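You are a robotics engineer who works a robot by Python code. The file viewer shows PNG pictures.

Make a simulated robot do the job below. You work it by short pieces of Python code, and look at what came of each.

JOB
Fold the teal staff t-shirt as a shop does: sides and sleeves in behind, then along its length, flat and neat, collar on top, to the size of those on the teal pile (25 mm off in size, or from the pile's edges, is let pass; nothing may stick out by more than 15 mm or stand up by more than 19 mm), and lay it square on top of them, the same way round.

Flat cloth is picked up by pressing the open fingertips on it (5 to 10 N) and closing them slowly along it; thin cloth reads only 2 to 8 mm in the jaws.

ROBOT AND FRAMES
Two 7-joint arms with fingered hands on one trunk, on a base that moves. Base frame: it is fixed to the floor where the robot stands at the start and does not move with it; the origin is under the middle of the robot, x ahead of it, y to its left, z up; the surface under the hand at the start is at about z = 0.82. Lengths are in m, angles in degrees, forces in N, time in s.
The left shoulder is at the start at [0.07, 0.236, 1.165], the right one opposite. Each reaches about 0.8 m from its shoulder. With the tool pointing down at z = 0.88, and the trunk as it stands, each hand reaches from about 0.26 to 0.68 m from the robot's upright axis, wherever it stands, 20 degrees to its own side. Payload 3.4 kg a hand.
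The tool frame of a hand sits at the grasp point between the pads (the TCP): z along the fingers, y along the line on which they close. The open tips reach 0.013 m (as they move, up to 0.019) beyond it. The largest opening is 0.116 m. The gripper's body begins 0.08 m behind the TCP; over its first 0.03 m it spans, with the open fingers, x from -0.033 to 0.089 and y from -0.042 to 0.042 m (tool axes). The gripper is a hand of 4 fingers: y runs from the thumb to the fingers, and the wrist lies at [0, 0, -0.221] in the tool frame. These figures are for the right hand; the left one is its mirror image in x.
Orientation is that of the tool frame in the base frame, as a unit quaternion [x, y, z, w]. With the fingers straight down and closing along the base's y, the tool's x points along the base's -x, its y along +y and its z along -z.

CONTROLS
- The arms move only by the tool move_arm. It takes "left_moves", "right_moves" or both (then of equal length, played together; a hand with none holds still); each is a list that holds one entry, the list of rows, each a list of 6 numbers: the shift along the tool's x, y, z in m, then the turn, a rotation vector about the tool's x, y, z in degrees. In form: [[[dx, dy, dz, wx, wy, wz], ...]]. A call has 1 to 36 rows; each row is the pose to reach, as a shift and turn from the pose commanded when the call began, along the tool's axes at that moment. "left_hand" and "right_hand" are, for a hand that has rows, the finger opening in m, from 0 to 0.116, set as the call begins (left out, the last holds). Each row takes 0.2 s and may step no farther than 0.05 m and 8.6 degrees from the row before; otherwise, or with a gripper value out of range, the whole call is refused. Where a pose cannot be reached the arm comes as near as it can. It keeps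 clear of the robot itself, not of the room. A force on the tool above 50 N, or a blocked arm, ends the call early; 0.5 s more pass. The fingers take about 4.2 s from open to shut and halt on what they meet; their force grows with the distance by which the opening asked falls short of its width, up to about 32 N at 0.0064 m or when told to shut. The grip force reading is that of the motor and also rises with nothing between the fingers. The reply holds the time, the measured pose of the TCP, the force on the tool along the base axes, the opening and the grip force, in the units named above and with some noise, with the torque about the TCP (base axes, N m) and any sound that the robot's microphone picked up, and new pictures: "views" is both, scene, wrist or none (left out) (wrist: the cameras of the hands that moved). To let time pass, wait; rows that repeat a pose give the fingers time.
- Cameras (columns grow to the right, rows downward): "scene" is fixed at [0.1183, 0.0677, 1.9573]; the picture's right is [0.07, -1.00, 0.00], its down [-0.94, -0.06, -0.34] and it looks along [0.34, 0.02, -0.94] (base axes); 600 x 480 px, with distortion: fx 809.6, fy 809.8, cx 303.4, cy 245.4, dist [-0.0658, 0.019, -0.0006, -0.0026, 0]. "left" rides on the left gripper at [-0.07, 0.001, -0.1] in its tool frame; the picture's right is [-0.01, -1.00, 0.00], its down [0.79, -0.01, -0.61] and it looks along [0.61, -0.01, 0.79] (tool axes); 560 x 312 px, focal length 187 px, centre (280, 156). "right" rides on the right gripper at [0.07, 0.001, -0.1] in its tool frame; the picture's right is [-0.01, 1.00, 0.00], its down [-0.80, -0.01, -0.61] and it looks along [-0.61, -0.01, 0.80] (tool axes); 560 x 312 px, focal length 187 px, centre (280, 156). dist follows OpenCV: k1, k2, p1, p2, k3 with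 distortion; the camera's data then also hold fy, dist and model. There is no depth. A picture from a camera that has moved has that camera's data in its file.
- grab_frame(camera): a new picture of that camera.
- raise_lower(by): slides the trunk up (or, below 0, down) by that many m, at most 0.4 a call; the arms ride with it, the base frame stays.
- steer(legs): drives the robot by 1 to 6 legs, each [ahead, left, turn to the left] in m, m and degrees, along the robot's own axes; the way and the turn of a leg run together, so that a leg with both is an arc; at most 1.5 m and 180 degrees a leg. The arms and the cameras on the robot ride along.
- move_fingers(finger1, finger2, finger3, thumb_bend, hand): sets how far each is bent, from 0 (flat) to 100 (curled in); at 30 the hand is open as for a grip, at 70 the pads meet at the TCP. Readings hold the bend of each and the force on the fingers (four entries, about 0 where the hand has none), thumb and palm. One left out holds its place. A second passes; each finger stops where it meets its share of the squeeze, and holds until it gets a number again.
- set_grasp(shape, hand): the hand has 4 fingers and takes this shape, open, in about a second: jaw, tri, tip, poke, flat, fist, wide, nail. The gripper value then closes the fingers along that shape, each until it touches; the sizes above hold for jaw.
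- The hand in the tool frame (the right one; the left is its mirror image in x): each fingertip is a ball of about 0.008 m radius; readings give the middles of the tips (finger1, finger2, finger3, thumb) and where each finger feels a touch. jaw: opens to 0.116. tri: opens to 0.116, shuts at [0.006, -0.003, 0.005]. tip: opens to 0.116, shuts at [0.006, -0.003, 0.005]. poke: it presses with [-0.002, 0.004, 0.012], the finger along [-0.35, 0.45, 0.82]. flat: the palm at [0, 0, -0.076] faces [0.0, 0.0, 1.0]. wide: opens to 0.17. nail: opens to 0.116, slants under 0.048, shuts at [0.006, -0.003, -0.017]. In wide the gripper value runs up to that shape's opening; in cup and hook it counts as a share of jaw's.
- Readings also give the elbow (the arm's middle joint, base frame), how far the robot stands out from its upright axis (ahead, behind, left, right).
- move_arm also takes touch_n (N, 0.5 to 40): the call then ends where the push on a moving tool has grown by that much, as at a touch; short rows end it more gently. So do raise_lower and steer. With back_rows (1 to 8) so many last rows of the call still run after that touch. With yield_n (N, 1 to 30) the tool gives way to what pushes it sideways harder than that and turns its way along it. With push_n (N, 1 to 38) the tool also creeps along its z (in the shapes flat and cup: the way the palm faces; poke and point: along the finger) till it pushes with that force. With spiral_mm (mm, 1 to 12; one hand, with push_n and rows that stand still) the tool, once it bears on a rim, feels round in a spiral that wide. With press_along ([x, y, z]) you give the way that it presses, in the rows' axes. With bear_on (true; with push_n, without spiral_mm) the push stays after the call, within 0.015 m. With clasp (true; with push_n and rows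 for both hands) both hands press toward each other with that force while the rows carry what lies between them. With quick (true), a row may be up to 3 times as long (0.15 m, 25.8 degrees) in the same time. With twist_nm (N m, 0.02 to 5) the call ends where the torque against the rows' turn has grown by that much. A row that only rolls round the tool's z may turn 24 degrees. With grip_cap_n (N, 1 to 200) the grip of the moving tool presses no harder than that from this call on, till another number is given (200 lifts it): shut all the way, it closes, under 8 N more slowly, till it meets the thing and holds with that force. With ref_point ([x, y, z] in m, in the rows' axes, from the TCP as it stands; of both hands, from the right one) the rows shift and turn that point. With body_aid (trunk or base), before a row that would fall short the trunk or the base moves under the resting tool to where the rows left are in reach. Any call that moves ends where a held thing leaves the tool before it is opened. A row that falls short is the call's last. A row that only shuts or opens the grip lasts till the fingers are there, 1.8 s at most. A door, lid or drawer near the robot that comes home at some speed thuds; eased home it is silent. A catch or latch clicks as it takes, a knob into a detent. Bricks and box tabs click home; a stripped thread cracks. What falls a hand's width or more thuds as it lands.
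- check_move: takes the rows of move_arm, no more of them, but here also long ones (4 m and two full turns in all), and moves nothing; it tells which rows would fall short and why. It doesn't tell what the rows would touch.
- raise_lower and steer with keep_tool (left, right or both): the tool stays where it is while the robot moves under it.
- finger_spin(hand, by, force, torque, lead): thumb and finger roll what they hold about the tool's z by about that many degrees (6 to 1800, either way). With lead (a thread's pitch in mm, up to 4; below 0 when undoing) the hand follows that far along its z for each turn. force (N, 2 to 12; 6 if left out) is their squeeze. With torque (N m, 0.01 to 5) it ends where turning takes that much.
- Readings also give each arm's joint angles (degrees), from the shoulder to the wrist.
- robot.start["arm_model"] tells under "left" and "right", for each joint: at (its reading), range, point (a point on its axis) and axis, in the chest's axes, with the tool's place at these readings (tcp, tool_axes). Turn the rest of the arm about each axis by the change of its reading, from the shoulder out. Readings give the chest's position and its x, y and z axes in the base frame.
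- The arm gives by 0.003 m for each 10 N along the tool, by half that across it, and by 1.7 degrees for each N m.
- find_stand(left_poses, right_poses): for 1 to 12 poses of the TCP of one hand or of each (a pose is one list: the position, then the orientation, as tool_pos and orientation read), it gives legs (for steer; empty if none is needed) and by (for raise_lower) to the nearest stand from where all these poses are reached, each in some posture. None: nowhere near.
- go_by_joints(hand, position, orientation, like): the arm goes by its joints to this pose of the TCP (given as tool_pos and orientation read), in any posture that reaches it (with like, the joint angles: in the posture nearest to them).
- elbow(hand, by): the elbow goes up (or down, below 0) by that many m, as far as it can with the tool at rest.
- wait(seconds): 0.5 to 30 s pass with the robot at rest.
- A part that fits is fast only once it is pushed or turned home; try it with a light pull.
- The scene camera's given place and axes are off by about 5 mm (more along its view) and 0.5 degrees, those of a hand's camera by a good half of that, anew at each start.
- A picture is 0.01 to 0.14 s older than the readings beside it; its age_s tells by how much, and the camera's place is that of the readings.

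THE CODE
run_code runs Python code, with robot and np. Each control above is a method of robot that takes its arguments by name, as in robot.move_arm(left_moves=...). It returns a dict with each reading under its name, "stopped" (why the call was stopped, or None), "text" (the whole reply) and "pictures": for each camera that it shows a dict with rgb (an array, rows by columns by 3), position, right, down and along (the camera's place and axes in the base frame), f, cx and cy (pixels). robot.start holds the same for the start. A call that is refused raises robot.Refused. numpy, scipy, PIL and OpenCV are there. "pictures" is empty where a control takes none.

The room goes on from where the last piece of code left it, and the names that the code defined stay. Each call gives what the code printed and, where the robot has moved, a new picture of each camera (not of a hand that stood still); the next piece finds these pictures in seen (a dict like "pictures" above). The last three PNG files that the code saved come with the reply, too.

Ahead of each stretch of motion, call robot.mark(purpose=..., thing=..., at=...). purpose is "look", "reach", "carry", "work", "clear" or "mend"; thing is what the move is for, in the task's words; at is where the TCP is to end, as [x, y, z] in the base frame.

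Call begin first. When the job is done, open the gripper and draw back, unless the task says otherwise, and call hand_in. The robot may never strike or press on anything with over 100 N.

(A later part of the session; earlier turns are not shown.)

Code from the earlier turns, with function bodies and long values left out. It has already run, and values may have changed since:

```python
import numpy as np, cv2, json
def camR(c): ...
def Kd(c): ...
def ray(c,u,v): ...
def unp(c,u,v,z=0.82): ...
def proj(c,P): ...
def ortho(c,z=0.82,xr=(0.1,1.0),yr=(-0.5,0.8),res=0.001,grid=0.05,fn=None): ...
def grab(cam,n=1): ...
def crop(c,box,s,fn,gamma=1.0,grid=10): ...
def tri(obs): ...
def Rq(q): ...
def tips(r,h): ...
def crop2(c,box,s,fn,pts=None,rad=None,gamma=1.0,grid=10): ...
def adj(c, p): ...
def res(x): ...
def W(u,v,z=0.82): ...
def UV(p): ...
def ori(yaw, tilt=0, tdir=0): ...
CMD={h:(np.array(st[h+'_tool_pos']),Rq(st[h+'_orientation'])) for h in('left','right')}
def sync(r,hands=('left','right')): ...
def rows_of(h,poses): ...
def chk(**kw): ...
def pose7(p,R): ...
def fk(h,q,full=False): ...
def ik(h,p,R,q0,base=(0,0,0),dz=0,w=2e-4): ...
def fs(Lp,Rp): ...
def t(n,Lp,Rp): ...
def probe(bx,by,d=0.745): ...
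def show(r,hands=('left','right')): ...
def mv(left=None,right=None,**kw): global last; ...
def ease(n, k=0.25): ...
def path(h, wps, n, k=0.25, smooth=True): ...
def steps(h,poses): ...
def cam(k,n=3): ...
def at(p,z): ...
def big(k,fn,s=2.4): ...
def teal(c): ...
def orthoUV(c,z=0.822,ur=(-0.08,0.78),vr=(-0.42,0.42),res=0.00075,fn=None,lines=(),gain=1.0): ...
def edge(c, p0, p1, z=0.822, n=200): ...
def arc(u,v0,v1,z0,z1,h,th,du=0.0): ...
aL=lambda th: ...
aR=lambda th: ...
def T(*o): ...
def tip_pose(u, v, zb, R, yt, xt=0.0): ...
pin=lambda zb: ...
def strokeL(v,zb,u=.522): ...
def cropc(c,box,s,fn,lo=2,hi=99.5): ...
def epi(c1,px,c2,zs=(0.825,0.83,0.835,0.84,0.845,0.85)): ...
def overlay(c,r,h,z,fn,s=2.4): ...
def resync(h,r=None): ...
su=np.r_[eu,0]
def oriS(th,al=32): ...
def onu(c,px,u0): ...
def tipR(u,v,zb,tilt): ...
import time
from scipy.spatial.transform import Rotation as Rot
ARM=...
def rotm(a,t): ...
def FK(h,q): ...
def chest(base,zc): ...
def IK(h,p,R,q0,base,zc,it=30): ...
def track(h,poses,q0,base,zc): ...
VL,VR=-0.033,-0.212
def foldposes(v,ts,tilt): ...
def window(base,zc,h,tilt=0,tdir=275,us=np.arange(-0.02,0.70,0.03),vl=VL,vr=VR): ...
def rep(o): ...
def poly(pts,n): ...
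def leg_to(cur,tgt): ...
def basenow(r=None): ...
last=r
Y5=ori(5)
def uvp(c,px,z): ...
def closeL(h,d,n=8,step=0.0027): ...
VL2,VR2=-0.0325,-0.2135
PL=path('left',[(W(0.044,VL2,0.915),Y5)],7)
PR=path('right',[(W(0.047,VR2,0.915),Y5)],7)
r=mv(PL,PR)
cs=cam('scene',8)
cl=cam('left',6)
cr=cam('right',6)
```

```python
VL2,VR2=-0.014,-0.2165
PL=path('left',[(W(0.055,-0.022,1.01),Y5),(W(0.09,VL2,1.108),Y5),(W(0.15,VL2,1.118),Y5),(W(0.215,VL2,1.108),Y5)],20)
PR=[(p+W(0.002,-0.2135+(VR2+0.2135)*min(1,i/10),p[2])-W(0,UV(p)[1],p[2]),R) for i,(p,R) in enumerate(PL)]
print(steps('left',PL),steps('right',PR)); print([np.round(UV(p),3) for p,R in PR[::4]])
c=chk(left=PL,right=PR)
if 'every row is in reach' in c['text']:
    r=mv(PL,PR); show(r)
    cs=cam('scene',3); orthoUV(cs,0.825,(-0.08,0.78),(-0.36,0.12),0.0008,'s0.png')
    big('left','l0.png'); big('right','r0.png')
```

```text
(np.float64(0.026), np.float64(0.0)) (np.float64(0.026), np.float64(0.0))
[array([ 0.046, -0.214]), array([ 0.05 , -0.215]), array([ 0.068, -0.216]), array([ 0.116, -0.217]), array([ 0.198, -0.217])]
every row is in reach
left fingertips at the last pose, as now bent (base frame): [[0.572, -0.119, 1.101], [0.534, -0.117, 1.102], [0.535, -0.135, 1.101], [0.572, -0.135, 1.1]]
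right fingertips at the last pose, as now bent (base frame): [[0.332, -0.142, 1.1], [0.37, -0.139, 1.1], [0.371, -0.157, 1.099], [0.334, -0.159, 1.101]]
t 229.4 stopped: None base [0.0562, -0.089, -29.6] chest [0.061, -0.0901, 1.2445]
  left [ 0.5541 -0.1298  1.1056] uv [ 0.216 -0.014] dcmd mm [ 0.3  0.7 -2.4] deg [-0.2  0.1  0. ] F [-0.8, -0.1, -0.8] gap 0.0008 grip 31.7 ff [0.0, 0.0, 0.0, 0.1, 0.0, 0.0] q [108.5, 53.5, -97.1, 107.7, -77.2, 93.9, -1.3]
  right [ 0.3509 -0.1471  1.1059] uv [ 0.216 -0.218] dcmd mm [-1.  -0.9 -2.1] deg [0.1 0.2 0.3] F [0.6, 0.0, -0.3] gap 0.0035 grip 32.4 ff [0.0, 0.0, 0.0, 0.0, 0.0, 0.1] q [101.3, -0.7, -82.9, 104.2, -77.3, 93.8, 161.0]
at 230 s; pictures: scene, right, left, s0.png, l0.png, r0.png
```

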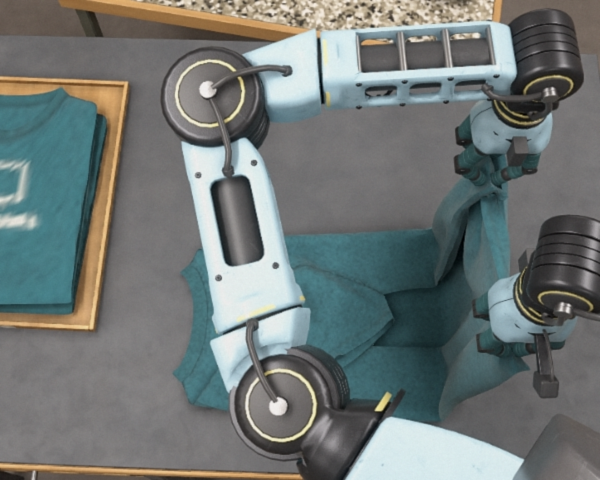

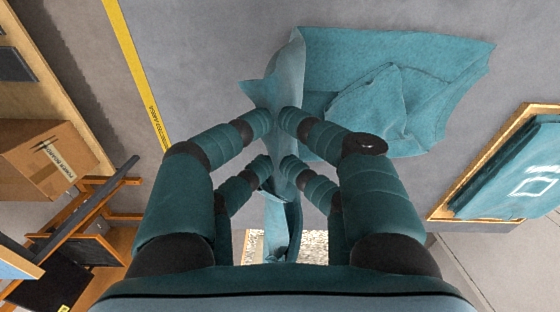

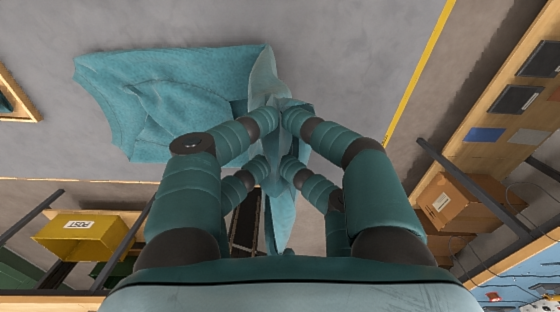

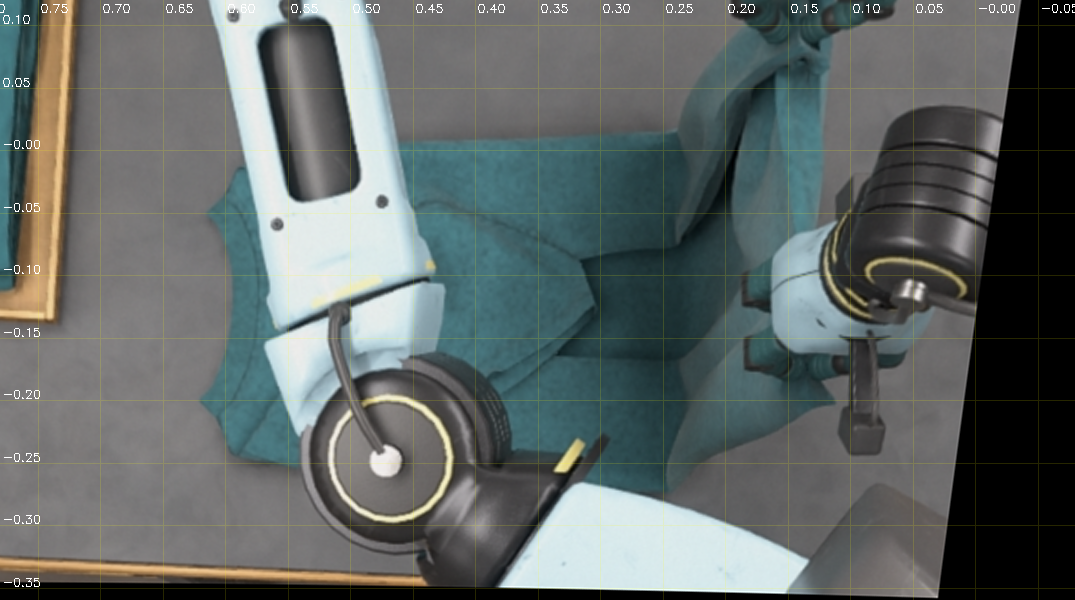

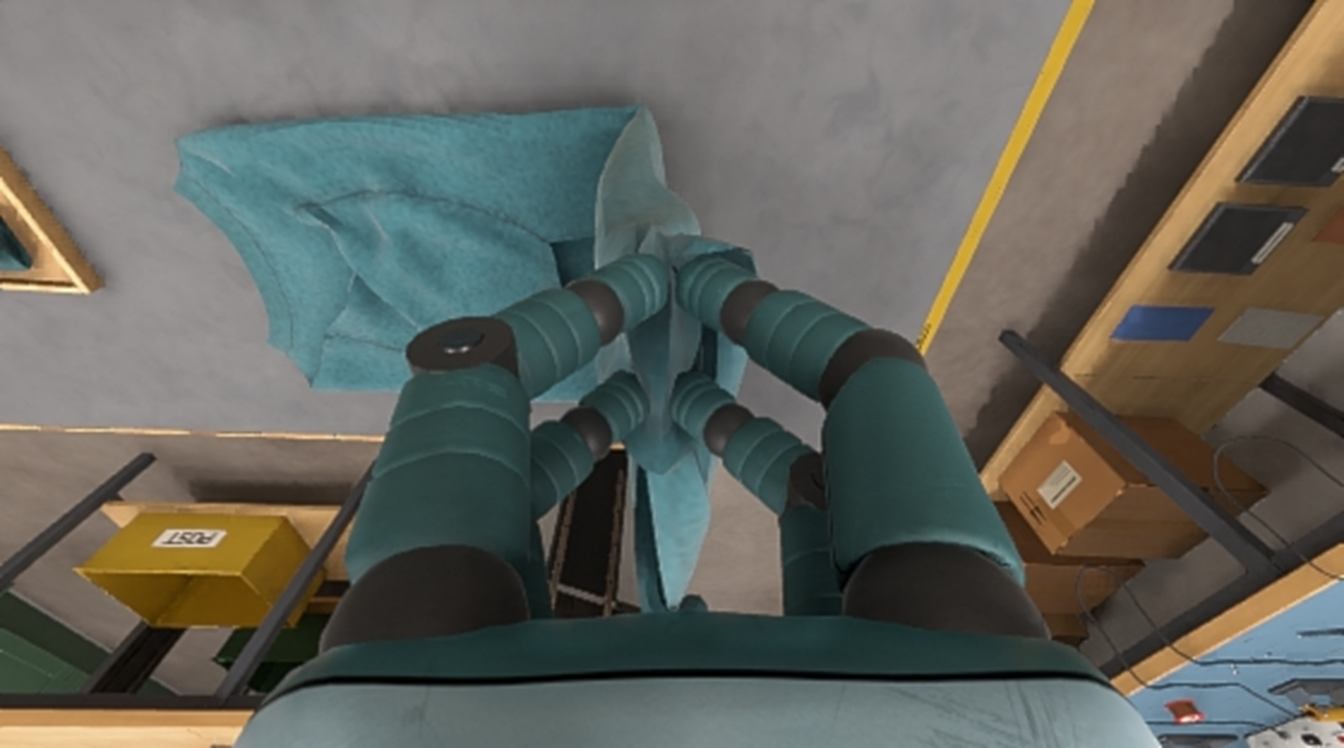

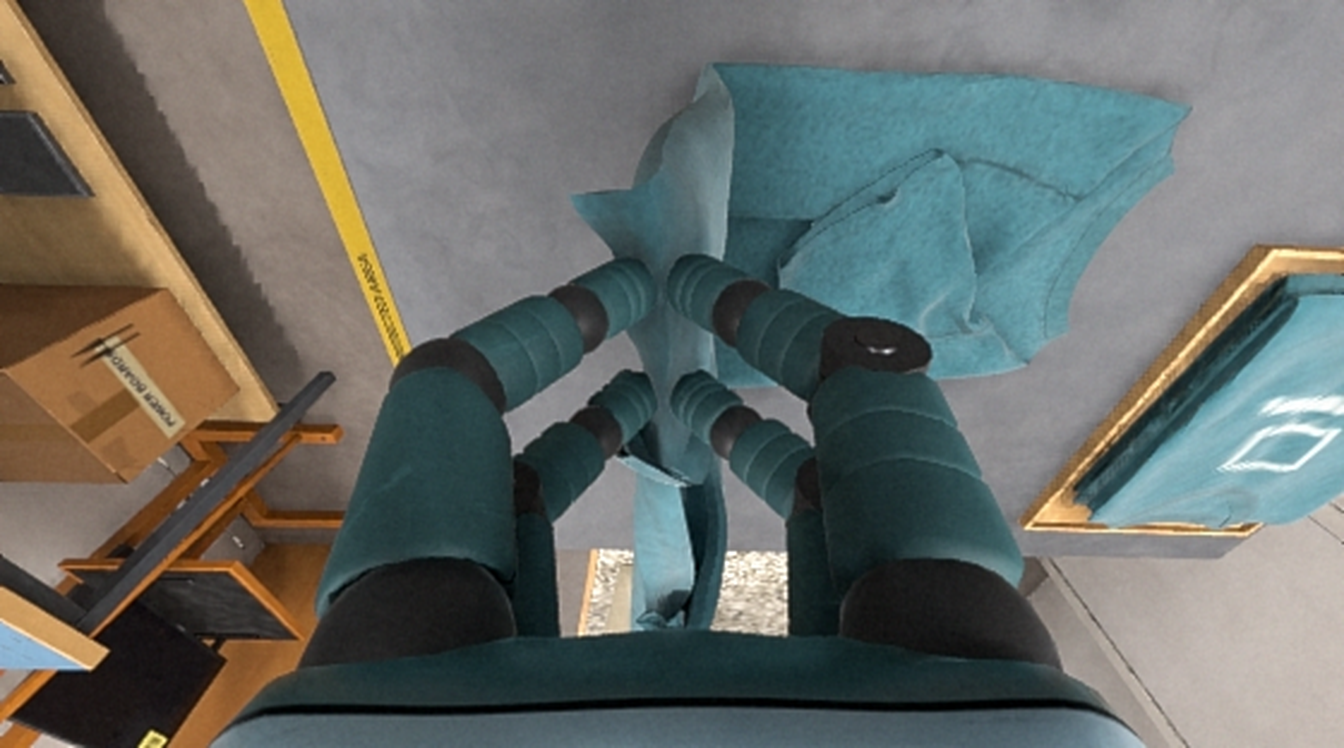

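```python
show(last); print(CMD['left'][0],CMD['right'][0])
cs=cam('scene',6); cl=cam('left',6); cr=cam('right',6)
orthoUV(cl,0.826,(0.10,0.70),(-0.33,0.08),0.0007,'l0.png')
orthoUV(cr,0.826,(0.10,0.70),(-0.33,0.08),0.0007,'r0.png')
cropc(cs,(380,150,600,440),4,'s0.png')
```

```text
t 229.4 stopped: None base [0.0562, -0.089, -29.6] chest [0.061, -0.0901, 1.2445]
  left [ 0.5541 -0.1298  1.1056] uv [ 0.216 -0.014] dcmd mm [ 0.3  0.7 -2.4] deg [-0.2  0.1  0. ] F [-0.8, -0.1, -0.8] gap 0.0008 grip 31.7 ff [0.0, 0.0, 0.0, 0.1, 0.0, 0.0] q [108.5, 53.5, -97.1, 107.7, -77.2, 93.9, -1.3]
  right [ 0.3509 -0.1471  1.1059] uv [ 0.216 -0.218] dcmd mm [-1.  -0.9 -2.1] deg [0.1 0.2 0.3] F [0.6, 0.0, -0.3] gap 0.0035 grip 32.4 ff [0.0, 0.0, 0.0, 0.0, 0.0, 0.1] q [101.3, -0.7, -82.9, 104.2, -77.3, 93.8, 161.0]
[ 0.55381479 -0.13053832  1.108     ] [ 0.35191105 -0.14619497  1.108     ]
at 230 s; pictures: l0.png, r0.png, s0.png
```

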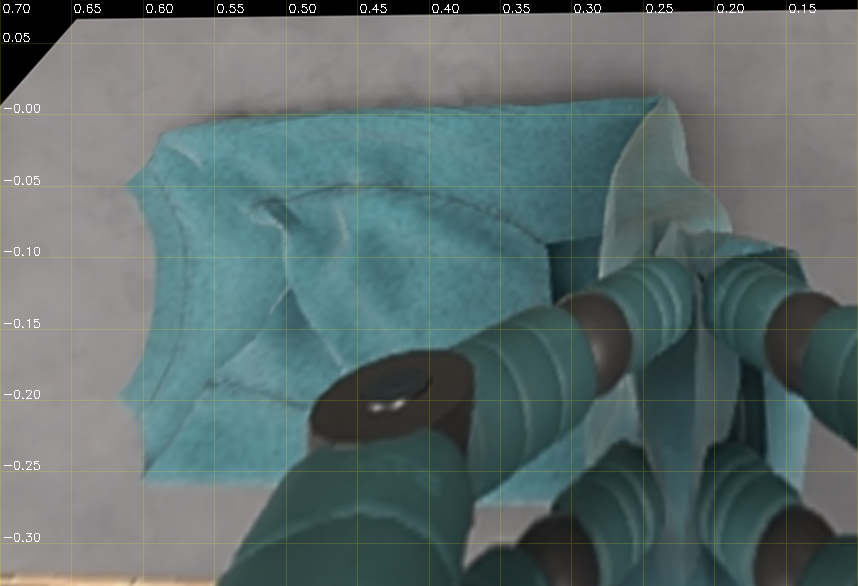

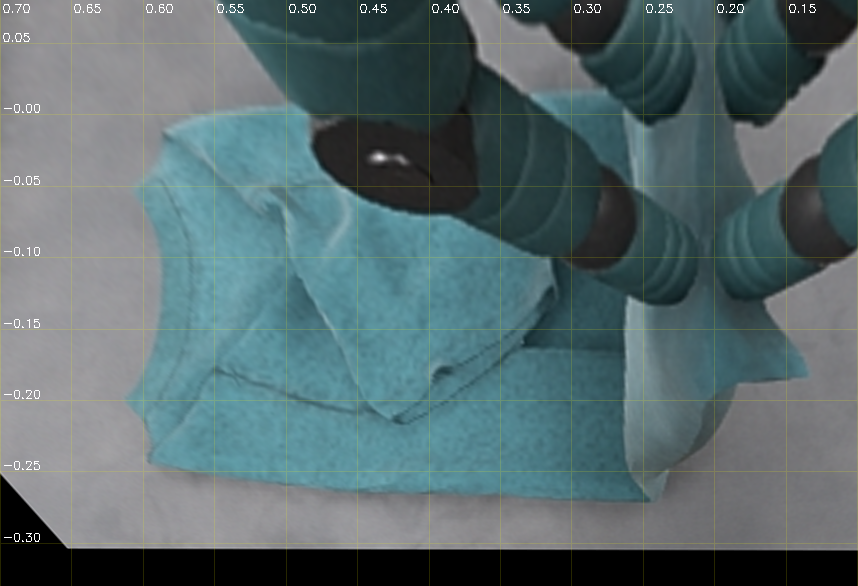

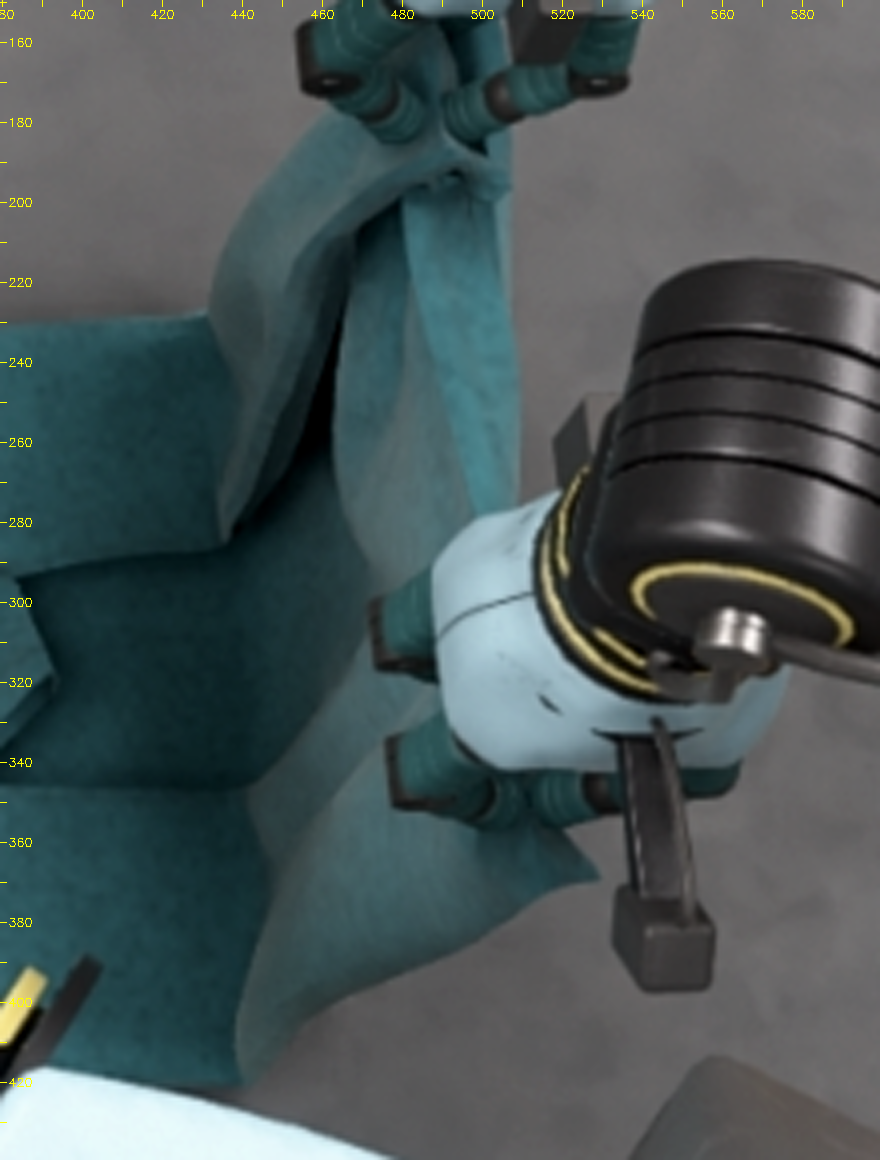

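```python
QL=np.array(last['left_joint angles']); QR=np.array(last['right_joint angles']); A=basenow()
for B in [(0.05,0.02,-12),(0.05,0.03,-8),(0.06,0.03,-5),(0.06,0.02,-5),(0.07,0.03,-3),(0.05,0.03,-5)]:
  for tl in (0,15):
    s2=poly([(0.216,0.27,0),(0.27,0.272,0),(0.545,0.008,-tl)],12)
    S=np.r_[[s2[0]]*6,s2]
    bs=[tuple(np.array(A)+(np.array(B)-np.array(A))*t) for t in np.linspace(0,1,6)]+[B]*17
    txt=''
    for h,v,v2,q in (('left',VL2,-0.025,QL),('right',VR2,-0.235,QR)):
        poses=[(W(u,v,0.838+hh),ori(5,t,275)) for u,hh,t in S]+[(W(u,v2,z),Y5) for u,z in ((0.5,0.9),(0.42,0.9),(0.35,0.9),(0.285,0.9),(0.285,0.84))]
        o=track(h,poses,q,bs,1.245); txt+=f" {h[0]} {rep(o)} {np.round(o[5][0]).astype(int)} {np.round(o[17][0]).astype(int)} {np.round(o[-1][0]).astype(int)}\n"
    print(B,tl);print(txt,end='')
```

```text
(0.05, 0.02, -12) 0
 l ....................... [105  -2 -98  56 -73  92 -16] [  86   58 -118  104 -101   61  -23] [  78   10 -108   69  -94   67  -11]
 r ............lXXllXlll.. [ 143   34 -124  128  -53   68  146] [  37  -22  -86   73 -145   95  163] [  32   27  -74  118 -141  100  152]
(0.05, 0.02, -12) 15
 l ....................... [105  -2 -98  56 -73  92 -16] [  86   47 -118  100 -104   74  -15] [  78   10 -109   69  -94   67  -11]
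 r .............lXXX.lll.. [ 143   34 -124  128  -53   68  146] [  36  -14  -84   83 -141   84  162] [  32   27  -74  118 -141  100  152]
(0.05, 0.03, -8) 0
 l ....................... [102 -13 -93  42 -78  95 -22] [  87   49 -118  100  -98   60  -23] [  78    0 -109   60  -91   67  -15]
 r ............lXXXlllll.. [ 144   43 -125  133  -57   71  149] [  35  -20  -82   75 -147   99  164] [  28   32  -69  122 -142  100  152]
(0.05, 0.03, -8) 15
 l ....................... [102 -13 -93  42 -78  95 -22] [  86   38 -118   95 -101   74  -16] [  77    0 -109   60  -92   68  -15]
 r .............lXXXXXXXXX [ 144   43 -125  133  -57   71  149] [  93  -22 -127   84  -74   37  171] [ 111    1 -146  117  -82   31  171]
(0.06, 0.03, -5) 0
 l .....ll................ [101 -18 -91  38 -80  96 -23] [  87   45 -118   99  -98   61  -23] [  77   -4 -109   58  -91   68  -16]
 r ............lXXXXllll.. [ 147   48 -127  138  -58   73  152] [  34  -17  -81   80 -149  100  166] [  23   35  -67  126 -144  100  154]
(0.06, 0.03, -5) 15
 l .....ll................ [101 -18 -91  38 -80  96 -23] [  86   34 -118   94 -101   74  -16] [  77   -4 -109   58  -92   68  -16]
 r .............lXXXXXXXXX [ 147   48 -127  138  -58   73  152] [  99  -22 -131   88  -67   30  171] [ 110    7 -146  119  -84   33  171]
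(0.06, 0.02, -5) 0
 l ....................... [102 -15 -92  43 -79  95 -22] [  87   47 -118  100  -98   61  -24] [  78   -2 -109   61  -92   68  -15]
 r ............lXXXXllll.. [ 149   45 -128  137  -56   70  153] [  35  -19  -82   77 -147   99  167] [  24   33  -68  125 -145  101  155]
(0.06, 0.02, -5) 15
 l ....................... [102 -15 -92  43 -79  95 -22] [  86   36 -118   94 -101   74  -17] [  77   -2 -109   61  -92   68  -15]
 r .............lXXXXXXXXX [ 149   45 -128  137  -56   70  153] [  96  -22 -129   85  -69   33  171] [ 112    2 -146  118  -80   31  171]
(0.07, 0.03, -3) 0
 l .....ll................ [102 -21 -91  38 -79  95 -23] [  87   43 -118  100  -98   61  -22] [  77   -6 -109   57  -92   68  -16]
 r .....lll....lXXXXllXl.. [ 150   52 -128  141  -58   74  155] [  34  -15  -82   83 -148  101  170] [  20   38  -65  129 -146  100  155]
(0.07, 0.03, -3) 15
 l .....ll................ [102 -21 -91  38 -79  95 -23] [  86   32 -118   94 -101   74  -16] [  77   -6 -109   57  -92   68  -16]
 r .....lll.....lXXXXXXXXX [ 150   52 -128  141  -58   74  155] [ 102  -22 -133   91  -62   26  171] [ 131  -22 -146  127  -54   13  171]
(0.05, 0.03, -5) 0
 l .....XX................ [101 -20 -91  33 -80  96 -26] [  87   44 -118   97  -96   60  -25] [  77   -5 -109   54  -90   68  -19]
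 r ............lXXXXllll.. [ 146   47 -126  136  -58   73  151] [  34  -17  -80   78 -148  100  165] [  24   35  -66  125 -143  100  153]
(0.05, 0.03, -5) 15
 l .....XX................ [101 -20 -91  33 -80  96 -26] [  86   33 -118   91 -100   74  -18] [  77   -5 -109   54  -91   68  -19]
 r .............lXXXXXXXXX [ 146   47 -126  136  -58   73  151] [  98  -22 -131   87  -67   31  171] [ 110    7 -146  118  -85   33  171]
at 230 s; pictures: none, as the robot has not moved
```

```python
def swivel(h,p,R,q0,base,zc,n=40,st=4.0):
    c,Rb=chest(base,zc); p=Rb.T@(p-c); R=Rb.T@R; lo,hi=ARM[h]['range'].T
    def solve(q,it):
        for k in range(it):
            pp,RR,pts,axs=FK(h,q); e=np.r_[p-pp,0.25*Rot.from_matrix(R@RR.T).as_rotvec()]; J=np.r_[np.cross(axs,pp-pts).T,0.25*axs.T]
            if np.linalg.norm(e)<3e-4: break
            dq=J.T@np.linalg.solve(J@J.T+1e-4*np.eye(6),e); q=q+np.degrees(dq*min(1,0.3/np.abs(dq).max()))
        return q,np.linalg.norm(e),J
    q1,e,J=solve(np.array(q0,float),40)
    if e>0.002: return []
    out=[(np.minimum(q1-lo,hi-q1).min(),q1)]
    n0=np.linalg.svd(J)[2][-1]
    for sg in (1,-1):
        q=q1.copy(); nv=n0*sg
        for i in range(n):
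            q,e,J=solve(q+st*nv,4); nn=np.linalg.svd(J)[2][-1]; nv=nn*np.sign(nn@nv)
            if e>0.002: break
            out.append((np.minimum(q-lo,hi-q).min(),q.copy()))
    return out
def best(h,p,R,q0,base,zc,f=lambda q:True):
    o=[x for x in swivel(h,p,R,q0,base,zc,n=25,st=5) if f(x[1])]
    if not o: return (-99,np.zeros(7))
    return max(o,key=lambda x:x[0])
t0=time.time()
for B in [(0.05,0.03,-8),(0.05,0.03,0)]:
  for zc in (1.245,1.33):
    for yaw,tl in ((5,0),(20,0),(20,15)):
        s=''
        for u,hh in ((0.34,0.205),(0.41,0.135),(0.48,0.065),(0.545,0.008)):
            m,q=best('right',W(u,VR2,0.838+hh),ori(yaw,tl,95),[75,10,-95,100,-105,80,150],B,zc,lambda q:50<q[0]<130)
            s+=f" {m:.0f}"
        print(B,zc,yaw,tl,s,np.round(q).astype(int))
print(time.time()-t0)
Lp=[(W(u,VL2,0.838+hh),Y5) for u,hh in ((0.27,0.27),(0.41,0.135),(0.545,0.008))]; Rp_=[(W(u,VR2,0.838+hh),Y5) for u,hh in ((0.27,0.27),(0.41,0.135),(0.545,0.008))]
print(fs(Lp,Rp_))
```

```text
(0.05, 0.03, -8) 1.245 5 0  1 -3 -3 -3 [  52  -20  -96   75 -126   88  175]
(0.05, 0.03, -8) 1.245 20 0  15 12 12 3 [  51  -20  -95   75 -127   89  159]
(0.05, 0.03, -8) 1.245 20 15  13 16 14 13 [  51   -7  -94   89 -127   76  159]
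(0.05, 0.03, -8) 1.33 5 0  2 -0 -2 -2 [  52  -25 -111   60 -119   71  173]
(0.05, 0.03, -8) 1.33 20 0  13 14 13 -1 [  51  -24 -110   60 -120   72  157]
(0.05, 0.03, -8) 1.33 20 15  15 17 14 12 [  51  -11 -106   74 -124   60  157]
(0.05, 0.03, 0) 1.245 5 0  -7 -9 -6 -8 [  51  -11  -92   83 -129   91  180]
(0.05, 0.03, 0) 1.245 20 0  9 4 5 7 [  52  -11  -93   83 -127   90  165]
(0.05, 0.03, 0) 1.245 20 15  5 8 8 7 [  51    1  -93   96 -129   76  165]
(0.05, 0.03, 0) 1.33 5 0  -5 -8 -9 -7 [  52  -15 -106   69 -123   74  179]
(0.05, 0.03, 0) 1.33 20 0  8 8 7 8 [  51  -15 -105   69 -124   74  164]
(0.05, 0.03, 0) 1.33 20 15  7 11 7 7 [  52   -3 -105   82 -127   60  165]
2.2558674812316895
None None
None
at 230 s; pictures: scene
```

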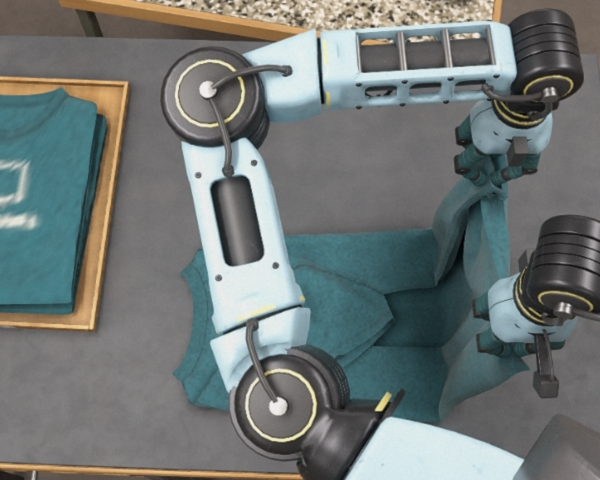

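```python
lg=leg_to(basenow(),(0.05,0.027,-8.5)); print(lg)
robot.mark(purpose='work',thing='fold the teal t-shirt along its length',at=list(map(float,W(0.545,VR2,0.85))))
r=robot.steer(legs=[lg],keep_tool='both'); last=r
show(r)
resync('left'); resync('right')
cs=cam('scene',3); cl=cam('left',4); cr=cam('right',4)
orthoUV(cl,0.826,(0.10,0.70),(-0.33,0.08),0.0007,'l0.png')
orthoUV(cr,0.826,(0.10,0.70),(-0.33,0.08),0.0007,'r0.png')
```

```text
[-0.0439701014650198, 0.10823408955896628, 21.1]
t 233.6 stopped: None base [0.0522, 0.0282, -8.0] chest [0.0549, 0.0247, 1.2456]
  left [ 0.5543 -0.1289  1.1056] uv [ 0.217 -0.013] dcmd mm [ 0.5  1.6 -2.4] deg [0.  0.  0.2] F [-0.5, 0.1, -0.9] gap 0.0008 grip 31.9 ff [0.0, 0.1, 0.1, 0.1, 0.0, 0.1] q [102.6, -10.3, -94.0, 46.7, -76.8, 93.8, -19.4]
  right [ 0.3519 -0.1464  1.1056] uv [ 0.217 -0.217] dcmd mm [-0.  -0.2 -2.4] deg [ 0.  -0.1  0.4] F [0.4, -0.1, -0.3] gap 0.0035 grip 31.8 ff [0.0, 0.1, 0.0, 0.0, 0.0, 0.0] q [99.0, 48.8, -80.9, 133.1, -75.0, 97.4, 162.0]
at 234 s; pictures: scene, l0.png, r0.png
```

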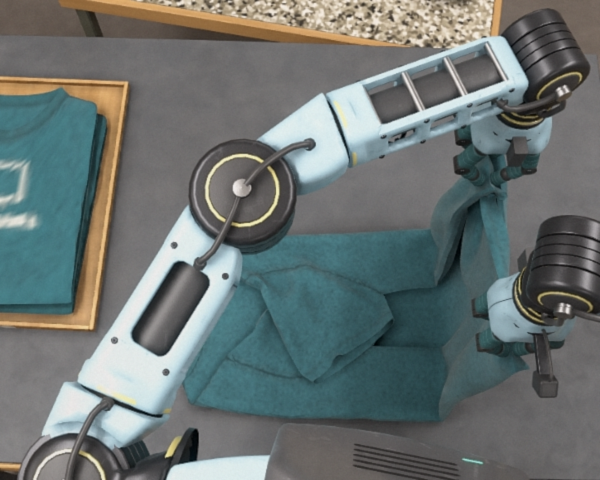

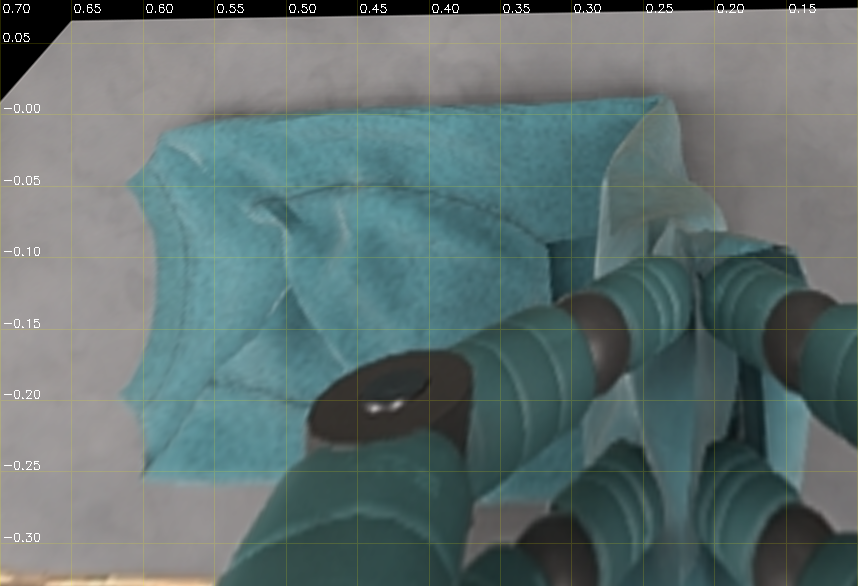

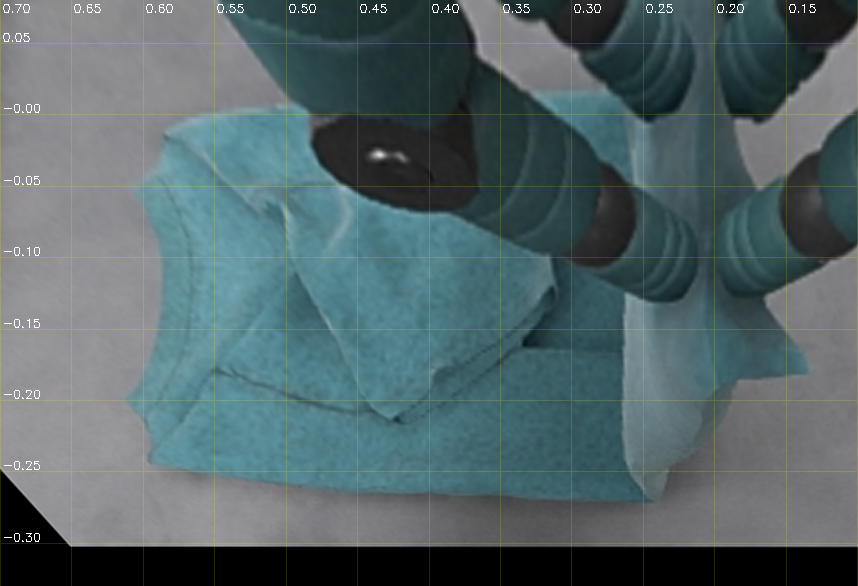

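```python
def laywp(v0,v1,yaw1,tl1):
    out=[]
    for t,(u,z) in zip((0.3,0.55,0.8,1.0),((0.277,1.104),(0.35,1.033),(0.44,0.943),(0.517,0.866))):
        out.append((W(u,v0+(v1-v0)*t,z),ori(5+(yaw1-5)*min(1,t*1.8),tl1*t,95)))
    return out
PL=path('left',laywp(-0.0135,-0.020,5,0),20)
wr=laywp(-0.217,-0.221,15,13)
from scipy.spatial.transform import Slerp
uu=np.array([UV(p)[0] for p,R in PL]); tt=(uu-uu[0])/(uu[-1]-uu[0])
PR=[(W(u-0.003*t,-0.217-0.004*t,p[2]),ori(5+10*min(1,0.15+2.2*t),13*t,95)) for (p,R),u,t in zip(PL,uu,tt)]
print(steps('left',PL),steps('right',PR))
c=chk(left=PL,right=PR)
if 'every row is in reach' in c['text']:
    r=mv(PL,PR); show(r)
    cs=cam('scene',3); orthoUV(cs,0.83,(0.10,0.70),(-0.33,0.08),0.0006,'s0.png')
    big('left','l0.png'); big('right','r0.png')
```

```text
(np.float64(0.03), np.float64(0.0)) (np.float64(0.03), np.float64(1.8))
every row is in reach
left fingertips at the last pose, as now bent (base frame): [[0.539, 0.182, 0.861], [0.5, 0.184, 0.862], [0.502, 0.166, 0.861], [0.539, 0.166, 0.86]]
right fingertips at the last pose, as now bent (base frame): [[0.3, 0.153, 0.861], [0.337, 0.163, 0.863], [0.342, 0.146, 0.858], [0.306, 0.137, 0.858]]
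t 238.7 stopped: None base [0.0522, 0.0282, -8.0] chest [0.055, 0.0273, 1.2466]
  left [0.5206 0.1709 0.8655] uv [ 0.518 -0.021] dcmd mm [-0.9  1.1 -0.5] deg [-0.1  0.1  0.3] F [-0.9, -0.8, -0.4] gap 0.0008 grip 31.8 ff [0.0, 0.0, 0.0, 0.0, 0.0, 0.0] q [84.1, 49.3, -111.2, 103.3, -100.4, 66.0, -19.5]
  right [0.3206 0.1508 0.8654] uv [ 0.516 -0.222] dcmd mm [-0.9  1.5 -0.6] deg [-0.2 -0.2  0.1] F [0.6, -1.2, 0.2] gap 0.0038 grip 32.3 ff [0.1, 0.0, 0.0, 0.0, 0.0, 0.0] q [63.3, -4.9, -100.9, 96.2, -117.9, 72.4, 171.4]
at 240 s; pictures: scene, right, left, s0.png, l0.png, r0.png
```

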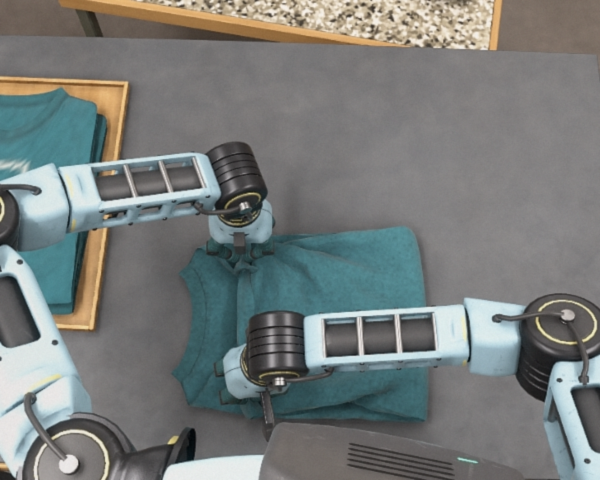

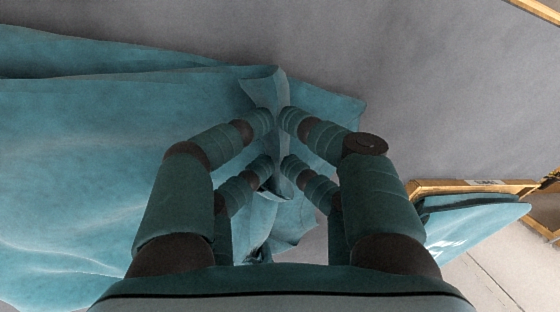

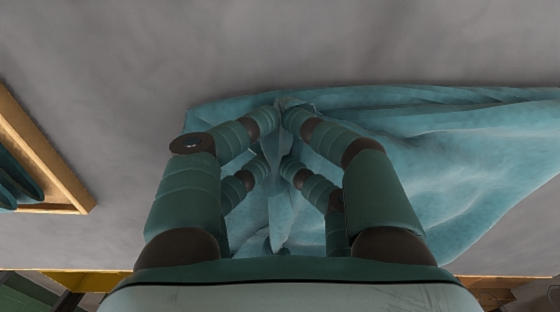

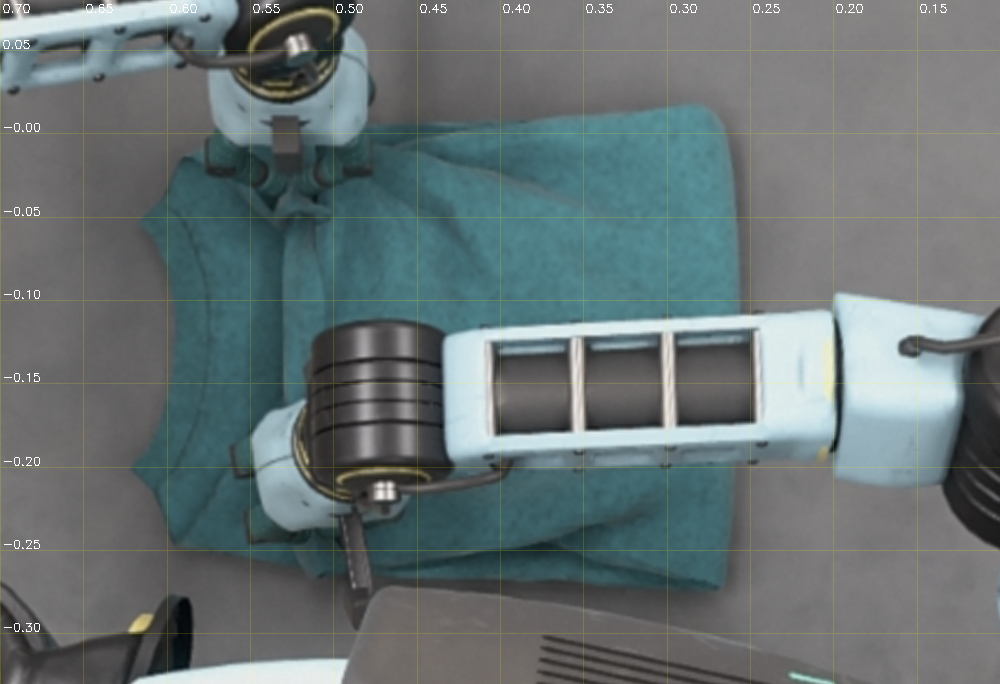

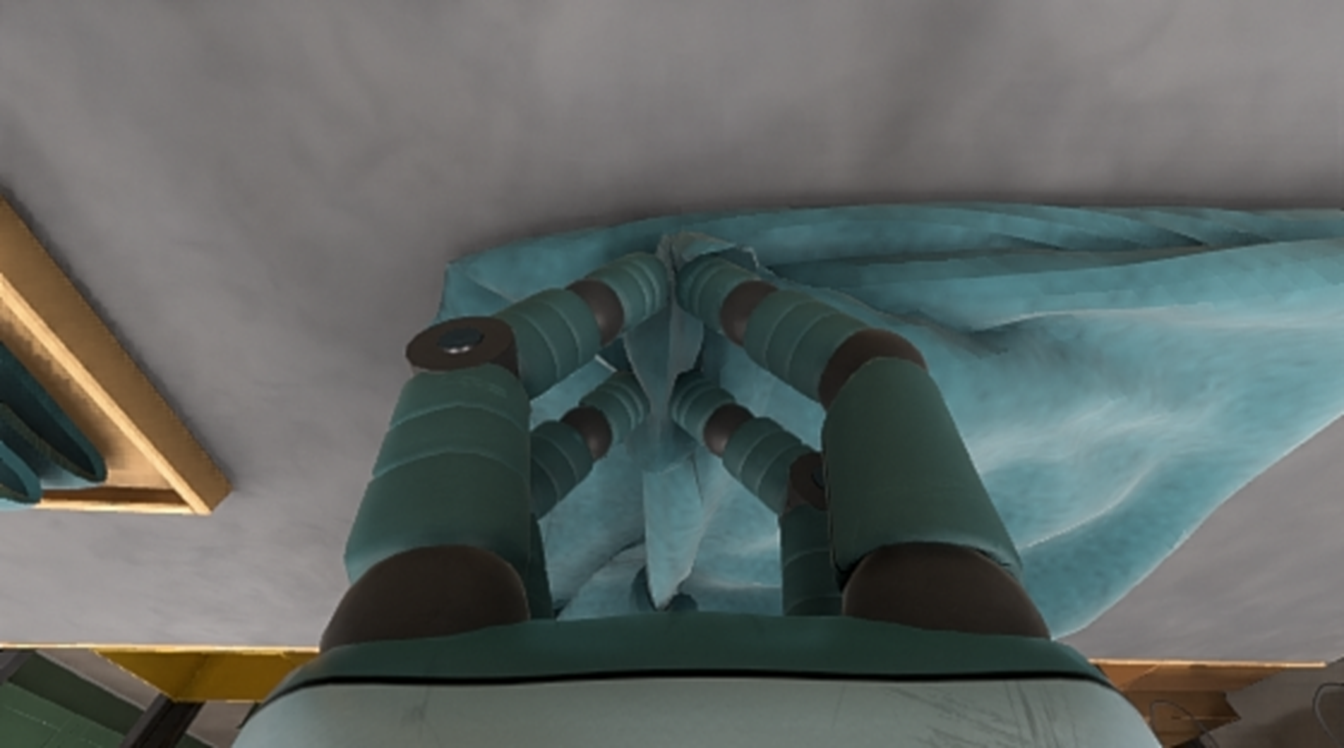

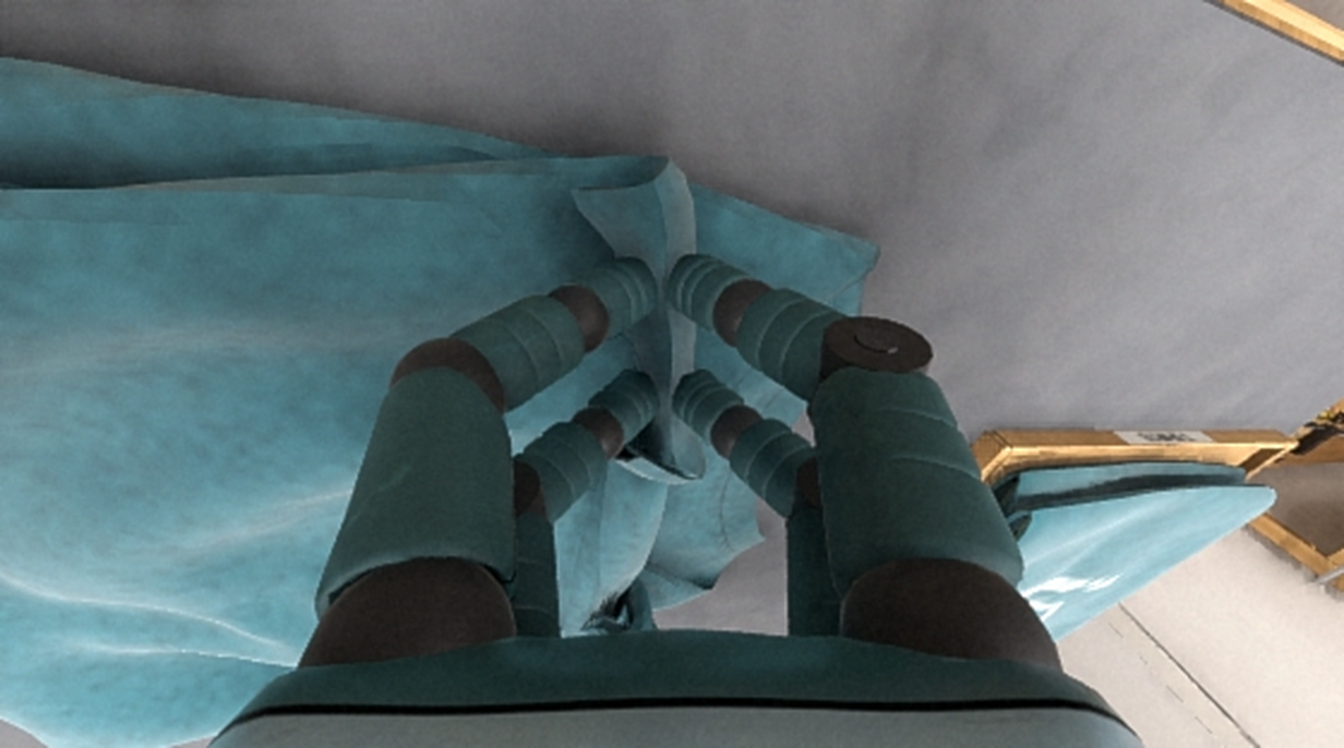

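```python
PL=path('left',[(W(0.531,-0.020,0.853),Y5)],4); PR=path('right',[(W(0.528,-0.221,0.853),ori(19,14,95))],4)
c=chk(left=PL,right=PR)
r=mv(PL,PR); show(r)
robot.mark(purpose='clear',thing='hem of the teal t-shirt',at=list(map(float,W(0.53,-0.221,0.91))))
PL=path('left',[(W(0.536,-0.020,0.855),Y5),(W(0.542,-0.020,0.875),Y5),(W(0.535,-0.020,0.915),Y5)],11)
PR=path('right',[(W(0.533,-0.221,0.855),ori(20,14,95)),(W(0.539,-0.221,0.875),ori(22,14,95)),(W(0.532,-0.221,0.915),ori(22,12,95))],11)
c=chk(left=PL,right=PR)
r=mv(PL,PR,left_hand=0.035,right_hand=0.035); show(r)
cs=cam('scene',3); orthoUV(cs,0.83,(0.10,0.70),(-0.33,0.08),0.0006,'s0.png')
big('left','l0.png'); big('right','r0.png')
```

```text
every row is in reach
left fingertips at the last pose, as now bent (base frame): [[0.537, 0.196, 0.848], [0.499, 0.198, 0.849], [0.501, 0.18, 0.848], [0.538, 0.18, 0.847]]
right fingertips at the last pose, as now bent (base frame): [[0.299, 0.166, 0.848], [0.335, 0.179, 0.85], [0.341, 0.163, 0.845], [0.306, 0.15, 0.845]]
t 241.6 stopped: None base [0.0522, 0.0282, -8.0] chest [0.0544, 0.0268, 1.2467]
  left [0.5189 0.1845 0.8527] uv [ 0.532 -0.021] dcmd mm [-1.4  0.8 -0.3] deg [-0.2  0.1  0.3] F [-0.6, -1.0, 1.2] gap 0.0008 grip 31.8 ff [0.0, 0.0, 0.0, 0.0, 0.1, 0.0] q [82.7, 50.9, -111.9, 102.8, -101.5, 64.2, -21.0]
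  right [0.3193 0.1649 0.8533] uv [ 0.53  -0.222] dcmd mm [-1.   1.7  0.3] deg [-0.3 -0.1  0.1] F [0.2, -2.3, 3.3] gap 0.0038 grip 32.2 ff [0.0, 0.1, 0.1, 0.1, 0.1, 0.0] q [62.1, -7.4, -102.3, 92.2, -118.6, 69.9, 166.9]
every row is in reach
left fingertips at the last pose, as now bent (base frame): [[0.537, 0.2, 0.91], [0.499, 0.202, 0.911], [0.5, 0.184, 0.91], [0.537, 0.184, 0.909]]
right fingertips at the last pose, as now bent (base frame): [[0.299, 0.168, 0.91], [0.334, 0.184, 0.912], [0.34, 0.167, 0.909], [0.305, 0.153, 0.907]]
t 244.9 stopped: None base [0.0522, 0.0282, -8.0] chest [0.055, 0.0277, 1.2446]
  left [0.5188 0.1892 0.9146] uv [ 0.537 -0.021] dcmd mm [-1.1  1.5 -0.4] deg [-0.1  0.1  0.3] F [-0.1, 0.0, -1.1] gap 0.0351 grip 0.0 ff [0.0, 0.0, 0.0, 0.0, 0.0, 0.0] q [91.3, 55.2, -110.8, 109.3, -96.0, 71.0, -21.5]
  right [0.3188 0.1691 0.9143] uv [ 0.534 -0.222] dcmd mm [-1.2  1.9 -0.7] deg [ 0.  -0.2  0.5] F [0.3, 0.1, -0.8] gap 0.0348 grip 0.0 ff [0.0, 0.0, 0.1, 0.1, 0.1, 0.1] q [67.8, -9.1, -96.2, 96.8, -113.1, 78.2, 166.3]
at 245 s; pictures: scene, right, left, s0.png, l0.png, r0.png
```

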